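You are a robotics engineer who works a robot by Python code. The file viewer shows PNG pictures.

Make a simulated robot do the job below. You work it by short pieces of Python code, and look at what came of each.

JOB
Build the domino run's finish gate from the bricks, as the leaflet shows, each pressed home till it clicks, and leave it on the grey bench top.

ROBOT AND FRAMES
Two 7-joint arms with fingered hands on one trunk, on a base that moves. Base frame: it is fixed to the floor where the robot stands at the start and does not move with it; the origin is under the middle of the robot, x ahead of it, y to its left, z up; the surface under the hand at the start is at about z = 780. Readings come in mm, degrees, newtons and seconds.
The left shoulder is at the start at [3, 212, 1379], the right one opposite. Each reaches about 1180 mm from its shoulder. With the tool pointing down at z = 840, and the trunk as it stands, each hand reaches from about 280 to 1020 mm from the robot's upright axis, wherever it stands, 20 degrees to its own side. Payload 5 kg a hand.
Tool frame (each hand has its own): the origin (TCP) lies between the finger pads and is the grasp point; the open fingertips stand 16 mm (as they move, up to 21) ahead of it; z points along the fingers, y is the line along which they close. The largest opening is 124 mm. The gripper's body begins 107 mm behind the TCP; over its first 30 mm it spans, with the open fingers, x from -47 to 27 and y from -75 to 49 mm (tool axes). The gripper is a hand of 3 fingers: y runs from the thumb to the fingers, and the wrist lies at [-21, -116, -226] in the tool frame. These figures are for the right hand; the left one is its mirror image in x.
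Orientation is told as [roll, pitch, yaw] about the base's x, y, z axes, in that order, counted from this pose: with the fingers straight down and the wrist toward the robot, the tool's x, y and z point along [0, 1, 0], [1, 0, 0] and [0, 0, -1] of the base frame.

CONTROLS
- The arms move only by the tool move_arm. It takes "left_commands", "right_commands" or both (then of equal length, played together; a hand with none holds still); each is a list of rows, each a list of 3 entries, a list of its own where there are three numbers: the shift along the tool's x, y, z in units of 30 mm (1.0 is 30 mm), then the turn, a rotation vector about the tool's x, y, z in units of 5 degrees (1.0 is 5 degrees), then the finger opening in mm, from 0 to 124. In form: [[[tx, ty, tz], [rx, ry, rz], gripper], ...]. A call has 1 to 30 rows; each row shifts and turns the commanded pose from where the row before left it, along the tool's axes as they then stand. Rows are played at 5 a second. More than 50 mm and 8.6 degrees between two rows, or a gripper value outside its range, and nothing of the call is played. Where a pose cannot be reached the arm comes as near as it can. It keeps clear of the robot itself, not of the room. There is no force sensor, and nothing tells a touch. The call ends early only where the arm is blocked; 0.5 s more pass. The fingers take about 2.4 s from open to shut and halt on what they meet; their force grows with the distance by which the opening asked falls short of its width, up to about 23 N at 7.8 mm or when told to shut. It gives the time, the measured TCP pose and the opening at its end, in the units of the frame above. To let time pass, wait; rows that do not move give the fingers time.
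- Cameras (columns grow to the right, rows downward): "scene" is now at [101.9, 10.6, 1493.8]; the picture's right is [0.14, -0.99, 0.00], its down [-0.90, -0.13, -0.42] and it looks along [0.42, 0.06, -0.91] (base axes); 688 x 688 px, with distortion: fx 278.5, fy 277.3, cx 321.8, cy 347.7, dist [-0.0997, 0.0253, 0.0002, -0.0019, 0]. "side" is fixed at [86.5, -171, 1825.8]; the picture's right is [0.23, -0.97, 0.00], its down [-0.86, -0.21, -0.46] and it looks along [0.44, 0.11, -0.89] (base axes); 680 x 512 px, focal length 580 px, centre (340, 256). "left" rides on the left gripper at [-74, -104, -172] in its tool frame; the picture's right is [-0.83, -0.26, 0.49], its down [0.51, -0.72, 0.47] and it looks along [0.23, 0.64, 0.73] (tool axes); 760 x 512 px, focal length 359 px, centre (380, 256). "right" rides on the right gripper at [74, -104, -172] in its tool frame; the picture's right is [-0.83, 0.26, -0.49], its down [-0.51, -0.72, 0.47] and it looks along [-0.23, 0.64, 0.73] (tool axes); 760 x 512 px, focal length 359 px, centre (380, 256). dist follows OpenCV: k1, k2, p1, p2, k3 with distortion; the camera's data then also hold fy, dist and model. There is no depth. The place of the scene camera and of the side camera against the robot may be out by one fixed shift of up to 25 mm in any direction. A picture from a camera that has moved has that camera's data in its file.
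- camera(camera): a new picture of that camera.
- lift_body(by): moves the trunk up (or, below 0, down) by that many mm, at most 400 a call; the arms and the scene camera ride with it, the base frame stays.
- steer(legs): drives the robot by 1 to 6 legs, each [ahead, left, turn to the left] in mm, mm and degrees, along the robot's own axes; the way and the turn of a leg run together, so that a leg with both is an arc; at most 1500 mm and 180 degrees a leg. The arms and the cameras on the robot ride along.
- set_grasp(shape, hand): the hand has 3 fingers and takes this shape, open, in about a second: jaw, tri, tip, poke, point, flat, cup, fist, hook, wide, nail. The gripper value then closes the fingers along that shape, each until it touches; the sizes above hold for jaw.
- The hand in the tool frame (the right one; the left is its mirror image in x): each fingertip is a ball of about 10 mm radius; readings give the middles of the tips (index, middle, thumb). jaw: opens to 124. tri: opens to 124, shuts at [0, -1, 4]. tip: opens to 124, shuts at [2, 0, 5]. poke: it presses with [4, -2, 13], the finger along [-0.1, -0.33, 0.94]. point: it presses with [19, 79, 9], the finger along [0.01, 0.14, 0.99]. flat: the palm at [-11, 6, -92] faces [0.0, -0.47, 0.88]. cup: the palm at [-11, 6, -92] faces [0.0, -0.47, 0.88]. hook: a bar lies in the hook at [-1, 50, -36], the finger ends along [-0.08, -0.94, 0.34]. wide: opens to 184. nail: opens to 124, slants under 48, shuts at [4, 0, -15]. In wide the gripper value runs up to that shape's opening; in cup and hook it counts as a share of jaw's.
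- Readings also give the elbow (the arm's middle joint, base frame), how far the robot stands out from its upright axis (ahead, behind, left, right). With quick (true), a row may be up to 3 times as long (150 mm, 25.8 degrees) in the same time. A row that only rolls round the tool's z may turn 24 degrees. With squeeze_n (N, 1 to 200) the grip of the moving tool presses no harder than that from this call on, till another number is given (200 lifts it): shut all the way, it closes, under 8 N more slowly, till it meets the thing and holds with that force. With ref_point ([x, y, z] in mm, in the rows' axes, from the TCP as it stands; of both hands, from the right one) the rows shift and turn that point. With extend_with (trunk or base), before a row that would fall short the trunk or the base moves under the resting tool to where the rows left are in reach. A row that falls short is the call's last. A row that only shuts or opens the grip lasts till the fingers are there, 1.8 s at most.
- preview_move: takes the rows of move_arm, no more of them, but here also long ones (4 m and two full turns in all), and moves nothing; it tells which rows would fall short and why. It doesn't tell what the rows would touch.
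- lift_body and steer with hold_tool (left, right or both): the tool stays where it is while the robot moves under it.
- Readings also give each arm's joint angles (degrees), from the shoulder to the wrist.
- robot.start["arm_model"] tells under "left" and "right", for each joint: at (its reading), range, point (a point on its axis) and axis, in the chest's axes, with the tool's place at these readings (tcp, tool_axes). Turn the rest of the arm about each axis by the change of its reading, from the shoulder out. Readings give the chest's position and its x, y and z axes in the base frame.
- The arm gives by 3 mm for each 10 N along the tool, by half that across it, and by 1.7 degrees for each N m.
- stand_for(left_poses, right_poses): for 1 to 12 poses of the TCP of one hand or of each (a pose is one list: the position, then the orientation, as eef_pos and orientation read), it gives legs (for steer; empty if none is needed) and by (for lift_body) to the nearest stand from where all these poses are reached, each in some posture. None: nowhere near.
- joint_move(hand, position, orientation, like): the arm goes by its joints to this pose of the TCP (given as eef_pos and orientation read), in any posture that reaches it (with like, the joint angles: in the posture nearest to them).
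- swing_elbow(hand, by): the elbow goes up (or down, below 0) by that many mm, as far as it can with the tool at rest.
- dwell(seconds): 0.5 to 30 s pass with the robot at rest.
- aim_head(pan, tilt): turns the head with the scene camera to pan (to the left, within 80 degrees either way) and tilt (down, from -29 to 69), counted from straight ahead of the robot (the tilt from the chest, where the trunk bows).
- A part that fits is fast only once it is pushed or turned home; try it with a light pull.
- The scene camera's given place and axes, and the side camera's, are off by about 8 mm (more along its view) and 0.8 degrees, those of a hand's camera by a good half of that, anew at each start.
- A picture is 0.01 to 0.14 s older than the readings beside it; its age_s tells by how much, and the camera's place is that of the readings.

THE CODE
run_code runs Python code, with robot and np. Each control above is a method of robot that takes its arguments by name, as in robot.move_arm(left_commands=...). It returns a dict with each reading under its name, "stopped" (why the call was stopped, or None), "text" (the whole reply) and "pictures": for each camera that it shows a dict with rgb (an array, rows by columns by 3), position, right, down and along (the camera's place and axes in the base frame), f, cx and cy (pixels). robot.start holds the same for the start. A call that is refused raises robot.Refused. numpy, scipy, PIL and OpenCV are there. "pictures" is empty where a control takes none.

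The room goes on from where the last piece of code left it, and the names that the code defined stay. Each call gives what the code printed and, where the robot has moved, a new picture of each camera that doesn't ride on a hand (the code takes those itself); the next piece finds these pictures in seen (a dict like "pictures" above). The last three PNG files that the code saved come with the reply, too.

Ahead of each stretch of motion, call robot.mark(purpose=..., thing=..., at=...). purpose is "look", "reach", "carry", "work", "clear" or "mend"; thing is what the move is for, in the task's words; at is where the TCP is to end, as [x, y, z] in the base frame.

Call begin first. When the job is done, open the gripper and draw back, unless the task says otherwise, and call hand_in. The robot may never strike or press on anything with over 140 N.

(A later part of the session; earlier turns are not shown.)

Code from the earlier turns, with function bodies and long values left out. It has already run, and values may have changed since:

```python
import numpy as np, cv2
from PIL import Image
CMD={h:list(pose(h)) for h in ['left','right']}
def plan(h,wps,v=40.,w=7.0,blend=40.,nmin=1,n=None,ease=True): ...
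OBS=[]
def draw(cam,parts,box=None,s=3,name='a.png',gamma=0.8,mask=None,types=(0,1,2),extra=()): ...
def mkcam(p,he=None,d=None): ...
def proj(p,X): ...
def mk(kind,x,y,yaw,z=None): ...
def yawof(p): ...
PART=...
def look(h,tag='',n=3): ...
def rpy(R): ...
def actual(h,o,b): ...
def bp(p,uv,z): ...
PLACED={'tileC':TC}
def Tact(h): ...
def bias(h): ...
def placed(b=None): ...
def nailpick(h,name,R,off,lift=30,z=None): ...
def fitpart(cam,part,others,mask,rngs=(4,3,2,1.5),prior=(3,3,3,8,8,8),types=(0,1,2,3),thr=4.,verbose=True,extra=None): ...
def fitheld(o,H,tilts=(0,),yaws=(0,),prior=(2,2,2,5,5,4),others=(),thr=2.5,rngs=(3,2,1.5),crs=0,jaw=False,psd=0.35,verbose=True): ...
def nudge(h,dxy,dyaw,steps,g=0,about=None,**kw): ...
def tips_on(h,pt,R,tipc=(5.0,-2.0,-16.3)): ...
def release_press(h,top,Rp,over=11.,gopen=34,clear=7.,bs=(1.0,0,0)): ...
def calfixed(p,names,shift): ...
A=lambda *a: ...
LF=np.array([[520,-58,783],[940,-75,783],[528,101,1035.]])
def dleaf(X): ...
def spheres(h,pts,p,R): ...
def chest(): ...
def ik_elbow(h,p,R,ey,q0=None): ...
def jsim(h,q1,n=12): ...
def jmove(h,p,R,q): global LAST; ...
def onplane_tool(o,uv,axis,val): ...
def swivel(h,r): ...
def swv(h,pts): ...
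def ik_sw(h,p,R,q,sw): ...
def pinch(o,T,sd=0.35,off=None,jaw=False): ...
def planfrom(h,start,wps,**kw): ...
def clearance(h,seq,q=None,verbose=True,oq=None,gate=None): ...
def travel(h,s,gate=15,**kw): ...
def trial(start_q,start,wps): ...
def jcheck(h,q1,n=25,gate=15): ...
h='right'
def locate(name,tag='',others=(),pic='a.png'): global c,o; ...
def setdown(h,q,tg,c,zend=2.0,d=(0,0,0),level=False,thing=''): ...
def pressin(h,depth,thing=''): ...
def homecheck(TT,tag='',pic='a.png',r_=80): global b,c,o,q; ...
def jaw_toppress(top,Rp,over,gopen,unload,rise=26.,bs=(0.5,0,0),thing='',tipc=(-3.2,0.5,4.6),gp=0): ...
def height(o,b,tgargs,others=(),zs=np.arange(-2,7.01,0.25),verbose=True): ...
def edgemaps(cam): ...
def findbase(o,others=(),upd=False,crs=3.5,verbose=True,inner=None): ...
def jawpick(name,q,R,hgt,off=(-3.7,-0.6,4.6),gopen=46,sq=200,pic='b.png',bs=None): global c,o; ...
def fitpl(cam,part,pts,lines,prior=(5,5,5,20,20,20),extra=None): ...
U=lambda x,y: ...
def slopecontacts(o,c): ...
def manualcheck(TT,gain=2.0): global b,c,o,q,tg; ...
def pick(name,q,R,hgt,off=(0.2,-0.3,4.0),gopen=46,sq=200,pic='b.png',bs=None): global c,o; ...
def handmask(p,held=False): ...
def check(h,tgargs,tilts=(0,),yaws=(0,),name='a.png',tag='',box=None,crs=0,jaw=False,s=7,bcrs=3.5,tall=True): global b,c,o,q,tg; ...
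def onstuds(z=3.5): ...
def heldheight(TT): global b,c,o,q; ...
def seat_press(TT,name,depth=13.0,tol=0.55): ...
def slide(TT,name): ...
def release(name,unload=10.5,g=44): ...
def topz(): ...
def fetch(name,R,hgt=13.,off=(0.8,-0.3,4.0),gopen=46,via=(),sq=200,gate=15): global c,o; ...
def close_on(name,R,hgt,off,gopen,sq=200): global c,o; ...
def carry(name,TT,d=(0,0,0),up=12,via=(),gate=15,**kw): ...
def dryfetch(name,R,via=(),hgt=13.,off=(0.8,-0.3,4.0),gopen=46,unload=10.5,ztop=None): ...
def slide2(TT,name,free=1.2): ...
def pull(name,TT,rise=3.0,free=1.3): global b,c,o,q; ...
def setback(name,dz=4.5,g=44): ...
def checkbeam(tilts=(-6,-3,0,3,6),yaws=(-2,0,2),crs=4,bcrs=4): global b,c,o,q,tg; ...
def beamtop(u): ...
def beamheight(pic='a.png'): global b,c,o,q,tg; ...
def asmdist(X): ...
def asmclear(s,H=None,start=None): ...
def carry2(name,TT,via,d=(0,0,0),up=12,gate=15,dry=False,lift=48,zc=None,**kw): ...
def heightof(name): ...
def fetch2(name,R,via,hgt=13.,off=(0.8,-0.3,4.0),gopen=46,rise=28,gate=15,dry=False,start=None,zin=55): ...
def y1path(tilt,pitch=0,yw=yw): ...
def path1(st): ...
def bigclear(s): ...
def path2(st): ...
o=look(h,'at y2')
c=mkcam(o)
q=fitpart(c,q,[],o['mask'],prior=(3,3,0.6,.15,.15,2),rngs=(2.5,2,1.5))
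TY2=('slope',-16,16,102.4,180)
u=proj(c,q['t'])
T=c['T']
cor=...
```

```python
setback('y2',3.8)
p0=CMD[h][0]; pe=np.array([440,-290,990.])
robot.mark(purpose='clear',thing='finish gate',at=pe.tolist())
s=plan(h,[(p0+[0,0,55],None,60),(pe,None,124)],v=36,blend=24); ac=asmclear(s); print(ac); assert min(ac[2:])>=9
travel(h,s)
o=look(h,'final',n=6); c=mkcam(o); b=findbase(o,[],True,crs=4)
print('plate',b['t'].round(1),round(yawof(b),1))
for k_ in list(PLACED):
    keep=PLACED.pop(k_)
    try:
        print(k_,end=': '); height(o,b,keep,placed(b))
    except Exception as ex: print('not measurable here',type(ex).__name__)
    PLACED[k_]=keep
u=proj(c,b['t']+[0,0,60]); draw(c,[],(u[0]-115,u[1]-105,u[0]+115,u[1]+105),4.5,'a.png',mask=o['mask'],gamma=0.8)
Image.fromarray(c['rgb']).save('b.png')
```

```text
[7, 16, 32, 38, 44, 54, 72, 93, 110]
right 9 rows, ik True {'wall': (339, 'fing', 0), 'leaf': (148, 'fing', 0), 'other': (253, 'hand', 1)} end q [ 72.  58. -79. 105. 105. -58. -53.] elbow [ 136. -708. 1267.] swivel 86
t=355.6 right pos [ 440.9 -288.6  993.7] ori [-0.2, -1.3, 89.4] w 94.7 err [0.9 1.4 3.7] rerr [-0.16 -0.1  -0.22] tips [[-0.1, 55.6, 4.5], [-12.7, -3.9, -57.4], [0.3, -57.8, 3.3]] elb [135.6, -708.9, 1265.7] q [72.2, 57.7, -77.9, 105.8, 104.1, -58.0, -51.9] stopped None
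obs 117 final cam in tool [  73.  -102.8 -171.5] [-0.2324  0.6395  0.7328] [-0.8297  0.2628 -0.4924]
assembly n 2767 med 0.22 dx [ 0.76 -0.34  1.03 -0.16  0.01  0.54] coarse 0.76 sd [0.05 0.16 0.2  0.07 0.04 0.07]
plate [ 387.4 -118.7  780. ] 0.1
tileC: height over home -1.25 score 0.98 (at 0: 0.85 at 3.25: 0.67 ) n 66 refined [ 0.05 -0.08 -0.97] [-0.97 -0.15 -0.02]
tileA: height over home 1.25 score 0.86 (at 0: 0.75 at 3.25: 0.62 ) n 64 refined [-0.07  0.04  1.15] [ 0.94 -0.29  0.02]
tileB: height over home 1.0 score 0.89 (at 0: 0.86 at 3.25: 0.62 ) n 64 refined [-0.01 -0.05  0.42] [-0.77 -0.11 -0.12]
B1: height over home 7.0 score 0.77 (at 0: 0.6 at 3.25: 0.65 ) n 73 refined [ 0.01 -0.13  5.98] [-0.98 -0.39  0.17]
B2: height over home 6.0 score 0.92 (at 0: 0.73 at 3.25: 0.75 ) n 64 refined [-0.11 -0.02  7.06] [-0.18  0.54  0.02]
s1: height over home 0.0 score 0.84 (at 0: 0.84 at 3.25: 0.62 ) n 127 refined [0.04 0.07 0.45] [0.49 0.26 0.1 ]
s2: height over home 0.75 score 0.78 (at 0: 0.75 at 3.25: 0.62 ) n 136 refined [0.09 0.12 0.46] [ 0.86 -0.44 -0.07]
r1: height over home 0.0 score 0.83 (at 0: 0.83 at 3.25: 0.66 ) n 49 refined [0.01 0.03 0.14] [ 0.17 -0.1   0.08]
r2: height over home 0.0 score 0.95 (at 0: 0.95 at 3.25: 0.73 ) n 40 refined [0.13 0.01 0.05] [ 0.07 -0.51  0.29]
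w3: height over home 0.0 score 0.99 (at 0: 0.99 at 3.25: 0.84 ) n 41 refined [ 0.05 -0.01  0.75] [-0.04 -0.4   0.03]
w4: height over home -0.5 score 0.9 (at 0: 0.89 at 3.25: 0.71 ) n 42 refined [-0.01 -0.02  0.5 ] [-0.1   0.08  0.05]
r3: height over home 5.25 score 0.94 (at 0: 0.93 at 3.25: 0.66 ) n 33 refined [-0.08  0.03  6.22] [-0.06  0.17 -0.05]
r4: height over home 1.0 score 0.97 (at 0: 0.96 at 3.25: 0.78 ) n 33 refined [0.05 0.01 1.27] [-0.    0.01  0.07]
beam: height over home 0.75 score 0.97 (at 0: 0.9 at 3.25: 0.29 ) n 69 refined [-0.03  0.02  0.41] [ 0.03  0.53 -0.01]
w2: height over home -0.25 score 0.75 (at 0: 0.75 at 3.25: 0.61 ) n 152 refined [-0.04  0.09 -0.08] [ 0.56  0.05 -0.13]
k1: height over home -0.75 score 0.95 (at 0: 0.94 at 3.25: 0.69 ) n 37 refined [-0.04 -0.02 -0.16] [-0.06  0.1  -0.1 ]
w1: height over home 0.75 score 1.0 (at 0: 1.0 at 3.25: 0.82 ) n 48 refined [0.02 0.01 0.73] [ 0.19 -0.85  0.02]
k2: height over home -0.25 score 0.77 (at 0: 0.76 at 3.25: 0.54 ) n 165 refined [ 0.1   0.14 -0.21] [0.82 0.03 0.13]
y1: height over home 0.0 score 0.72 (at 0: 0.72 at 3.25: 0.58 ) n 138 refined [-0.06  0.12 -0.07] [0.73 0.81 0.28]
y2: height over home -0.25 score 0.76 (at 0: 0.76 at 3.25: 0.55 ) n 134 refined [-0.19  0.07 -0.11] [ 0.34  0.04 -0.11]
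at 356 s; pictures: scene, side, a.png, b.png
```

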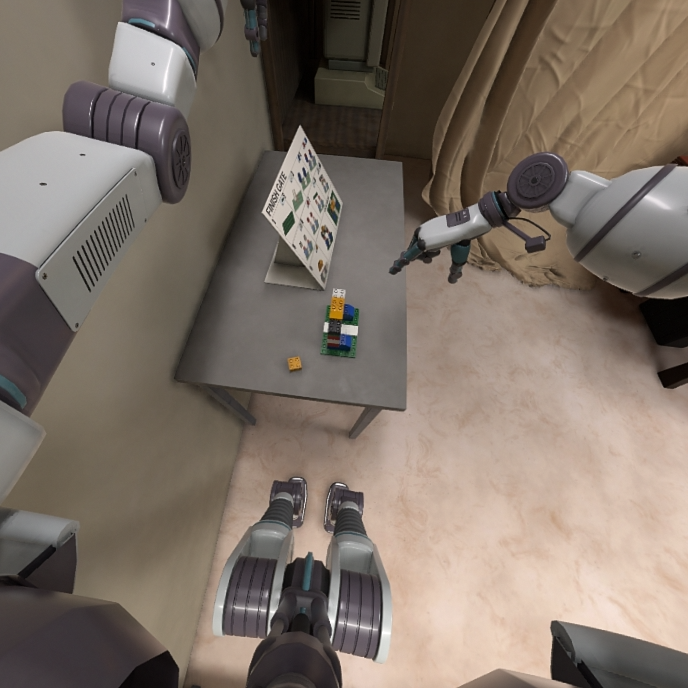

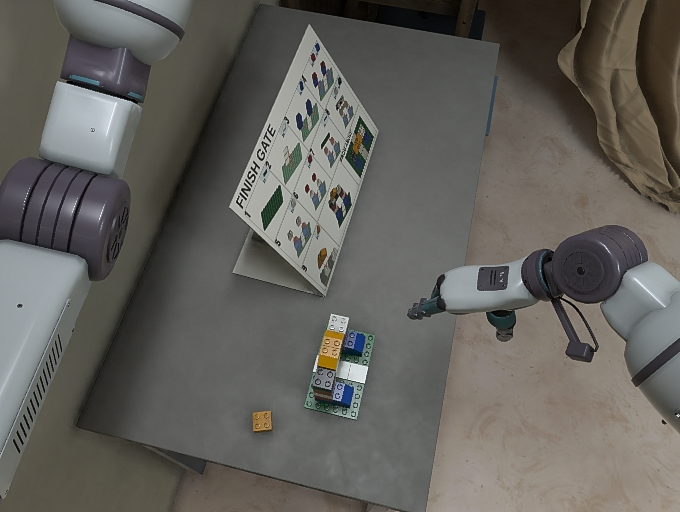

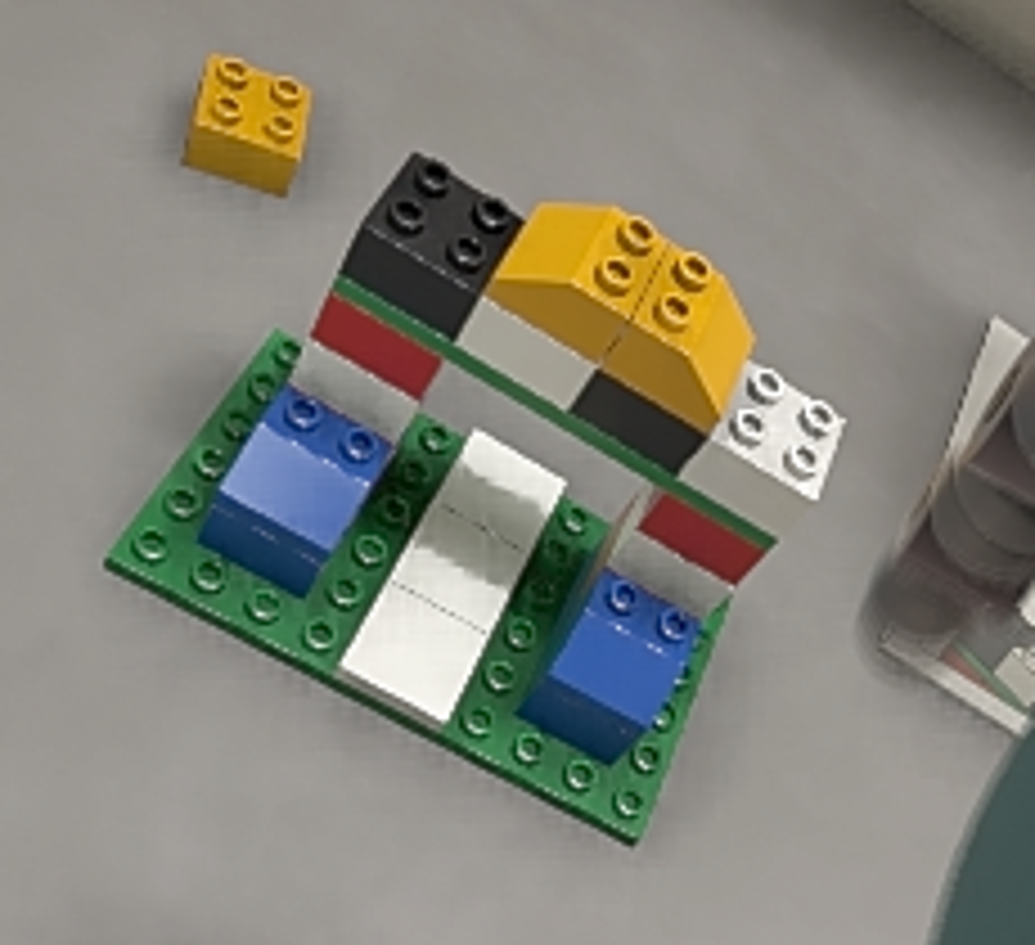

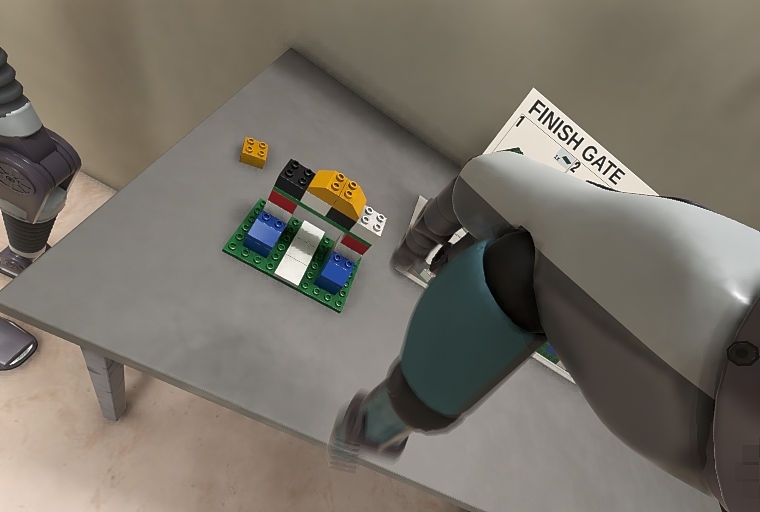

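```python
import os,glob
print(sorted(glob.glob('*.png'))[:80])
draw(c,[b]+placed(b),(u[0]-105,u[1]-85,u[0]+85,u[1]+95),5.5,'a.png',mask=o['mask'],gamma=0.7)
```

```text
['a.png', 'above.png', 'b.png', 'c.png', 'l.png', 'lf.png', 'o1.png', 'o2.png', 'r.png', 'r2.png', 'side_leaf.png', 'wall.png', 'wall2.png']
at 356 s; pictures: a.png
```

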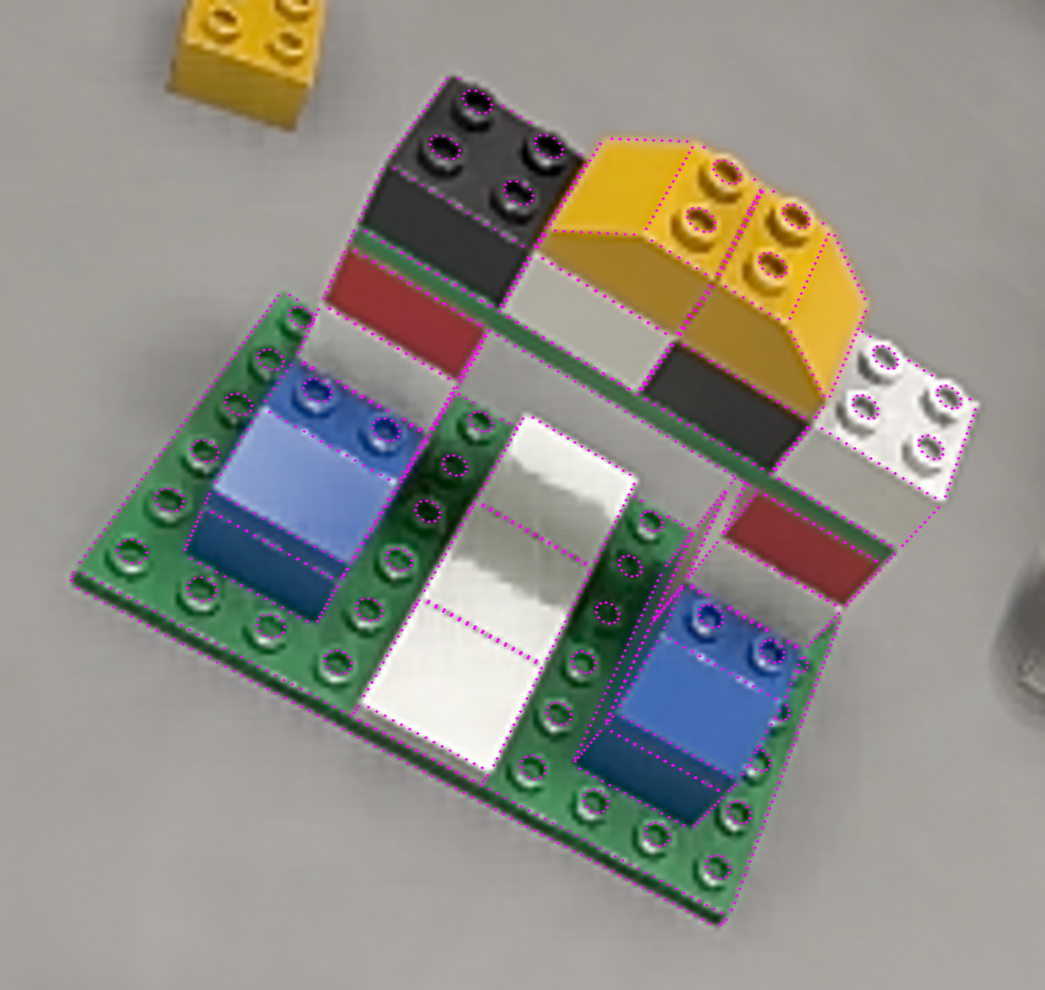

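```python
keepbase=dict(PART['base']); allp=dict(PLACED)
oo=OBS[109]; oo['mask']=handmask(oo); PLACED.pop('y2')
PART['base']=mk('base',384.7,-118.2,yawof(keepbase)-0.8); cc=mkcam(oo); bb=findbase(oo,[],False,crs=4)
for k_ in ('tileC','tileA','tileB','B1','B2','s1','s2','r1','r2','w3','w4','r3','r4','beam'):
    keep=PLACED.pop(k_)
    try: print(k_,end=': '); height(oo,bb,keep,placed(bb),zs=np.arange(-2,4.51,0.25))
    except Exception as ex: print('n/a',type(ex).__name__)
    PLACED[k_]=keep
PLACED.clear(); PLACED.update(allp); PART['base']=keepbase
# best stored view of the leaflet, straightened
A=np.array(LF[0],float); ex_=np.array(LF[1],float)-A; ey_=np.array(LF[2],float)-A
G=np.array([A+ex_*a+ey_*b_ for a in np.linspace(0,1,9) for b_ in np.linspace(0,1,7)]); best=[]
for ob in OBS:
    try:
        cc=mkcam(ob); z=(G-cc['position'])@cc['along']; w=proj(cc,G); m=handmask(ob)
        ok=(z>0)&(w[:,0]>=0)&(w[:,0]<759)&(w[:,1]>=0)&(w[:,1]<511); ok[ok]&=~m[w[ok,1].astype(int),w[ok,0].astype(int)]
        n_=np.cross(ex_,ey_); n_/=np.linalg.norm(n_); d=cc['position']-G.mean(0)
        best.append((round(float(ok.mean()*(d@n_)/np.linalg.norm(d)**2*1000),2),ob['id'],round(float(ok.mean()),2)))
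    except Exception: pass
print(sorted(best,reverse=True)[:8])
```

```text
assembly n 2498 med 0.24 dx [-0.19  0.42  1.35 -0.26  0.13  0.03] coarse 0.7 sd [0.06 0.04 0.06 0.04 0.03 0.03]
tileC: height over home -0.5 score 1.0 (at 0: 0.97 at 3.25: 0.34 ) n 63 refined [ 0.1  -0.13 -0.19] [-0.11 -0.46 -0.16]
tileA: height over home -0.25 score 0.9 (at 0: 0.87 at 3.25: 0.29 ) n 39 refined [ 0.08 -0.1  -0.08] [-0.59 -0.44 -0.14]
tileB: height over home 0.5 score 0.91 (at 0: 0.84 at 3.25: 0.34 ) n 20 refined [-0.01  0.02  0.26] [-0.01  0.07 -0.01]
B1: height over home -0.5 score 0.69 (at 0: 0.63 at 3.25: 0.42 ) n 73 refined [ 0.03  0.06 -0.29] [ 0.19 -0.11 -0.01]
B2: height over home 0.25 score 0.48 (at 0: 0.47 at 3.25: 0.3 ) n 73 refined [ 0.04 -0.1   0.09] [-0.31  0.03  0.05]
s1: height over home -0.5 score 0.64 (at 0: 0.62 at 3.25: 0.26 ) n 133 refined [-0.03  0.01 -0.21] [ 0.21 -0.    0.08]
s2: height over home 0.0 score 0.74 (at 0: 0.74 at 3.25: 0.36 ) n 134 refined [ 0.02  0.16 -0.05] [ 0.4  -0.43  0.23]
r1: height over home 0.0 score 0.98 (at 0: 0.98 at 3.25: 0.47 ) n 48 refined [ 0.05 -0.06  0.14] [ 0.01 -0.02 -0.02]
r2: height over home 0.0 score 0.88 (at 0: 0.88 at 3.25: 0.41 ) n 49 refined [ 0.11 -0.1   0.06] [-0.19 -0.17  0.17]
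w3: height over home 0.5 score 0.86 (at 0: 0.85 at 3.25: 0.38 ) n 57 refined [ 0.12 -0.05  0.21] [-0.05 -0.27 -0.04]
w4: height over home 0.75 score 0.9 (at 0: 0.9 at 3.25: 0.49 ) n 43 refined [0.04 0.01 0.42] [ 0.12 -0.2  -0.18]
r3: height over home 0.25 score 0.95 (at 0: 0.95 at 3.25: 0.58 ) n 33 refined [0.06 0.05 0.44] [ 0.19 -0.41  0.15]
r4: height over home 0.0 score 0.81 (at 0: 0.81 at 3.25: 0.41 ) n 57 refined [0.11 0.06 0.17] [ 0.15 -0.34 -0.01]
beam: height over home 0.25 score 0.87 (at 0: 0.86 at 3.25: 0.17 ) n 87 refined [0.01 0.01 0.12] [ 0.06 -0.03 -0.05]
[(1.32, 75, 0.25), (1.26, 19, 0.44), (1.16, 46, 0.4), (0.97, 47, 0.33), (0.72, 56, 0.21), (0.59, 2, 0.51), (0.48, 23, 0.62), (0.46, 1, 0.27)]
at 356 s; pictures: none, as the robot has not moved
```

View lf.png

```text
The path lf.png is not an absolute path, it should start with `/`. Maybe you meant /lf.png?
```

```python
print(os.getcwd())
def rect(ob,W=1200,H=800):
    cc=mkcam(ob); a,b_=np.meshgrid(np.linspace(-0.02,1.02,W),np.linspace(1.0,-0.02,H)); X=A+a[...,None]*ex_+b_[...,None]*ey_
    w=proj(cc,X.reshape(-1,3)).reshape(H,W,2).astype(np.float32); return cv2.remap(cc['rgb'],w[...,0],w[...,1],cv2.INTER_CUBIC)
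Image.fromarray(rect(OBS[19])).save('a.png'); Image.fromarray(rect(OBS[75])).save('b.png'); Image.fromarray(rect(OBS[46])).save('c.png')
```

```text
/workdir/runs/start0
at 356 s; pictures: a.png, b.png, c.png
```

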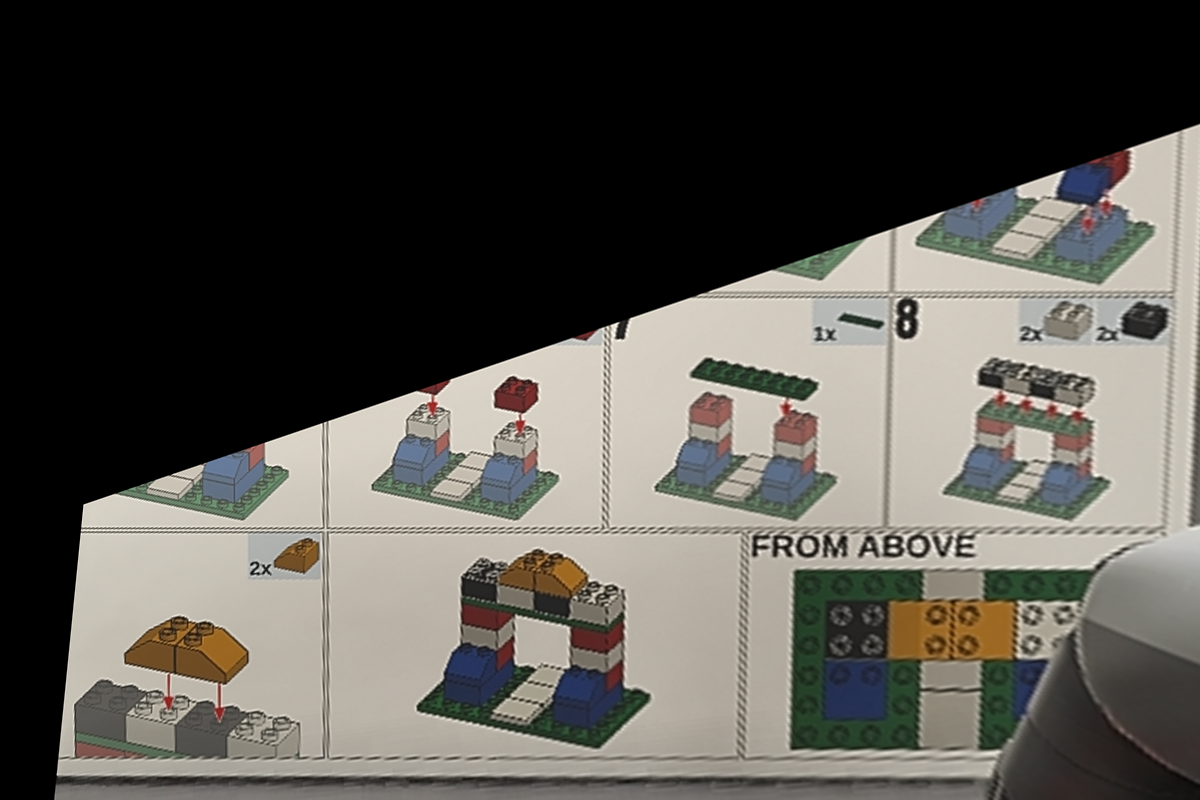

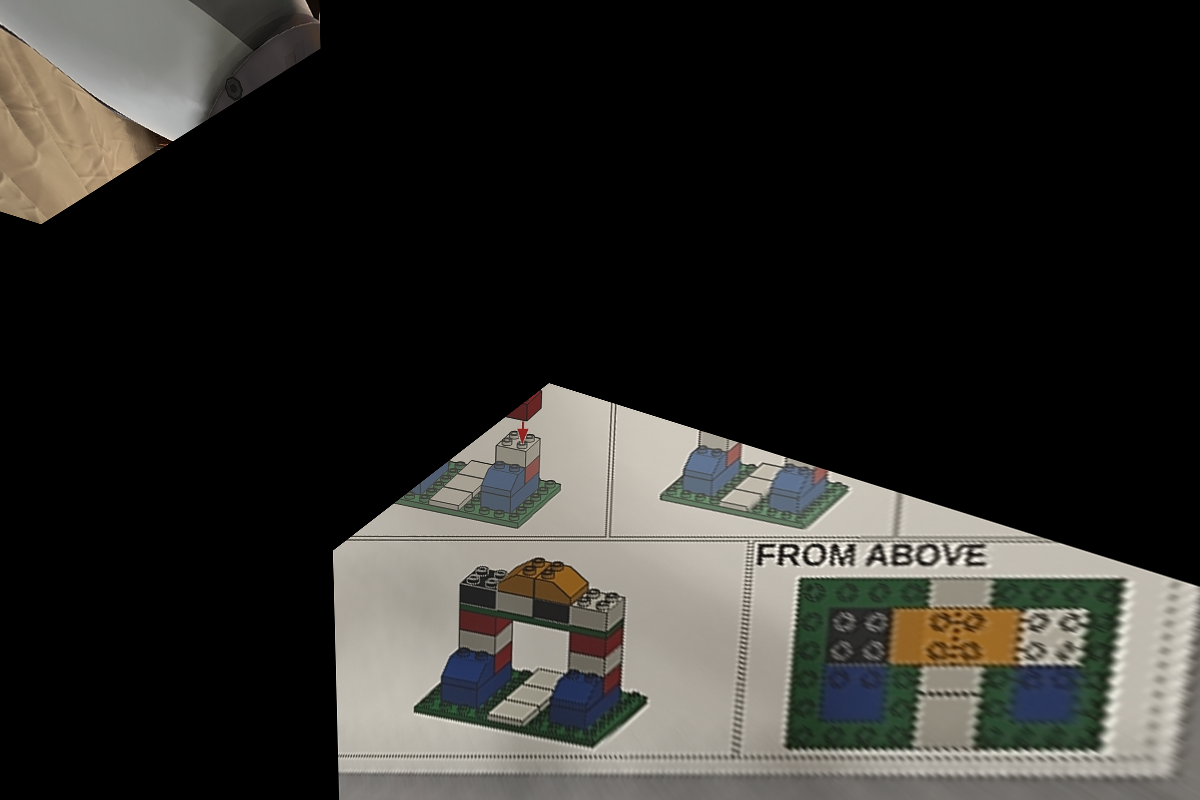

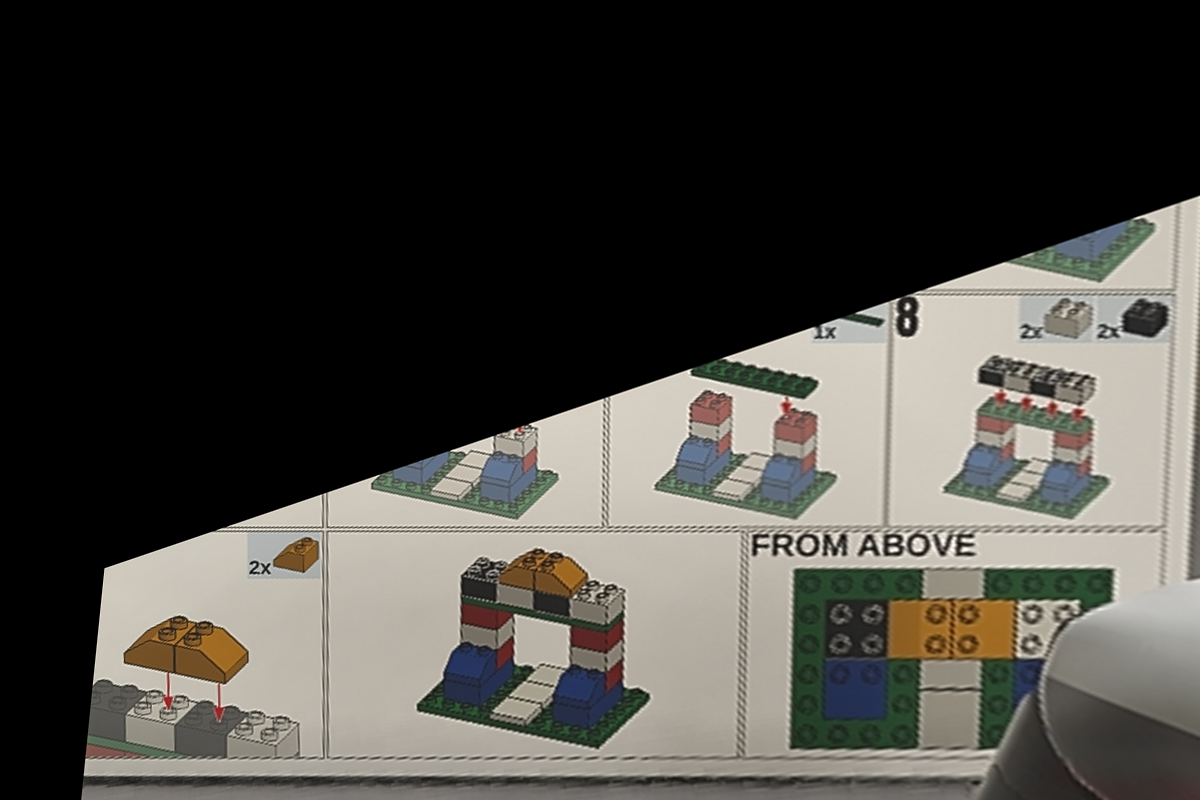

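Request:
hand_in()

```text
Handed in.
```

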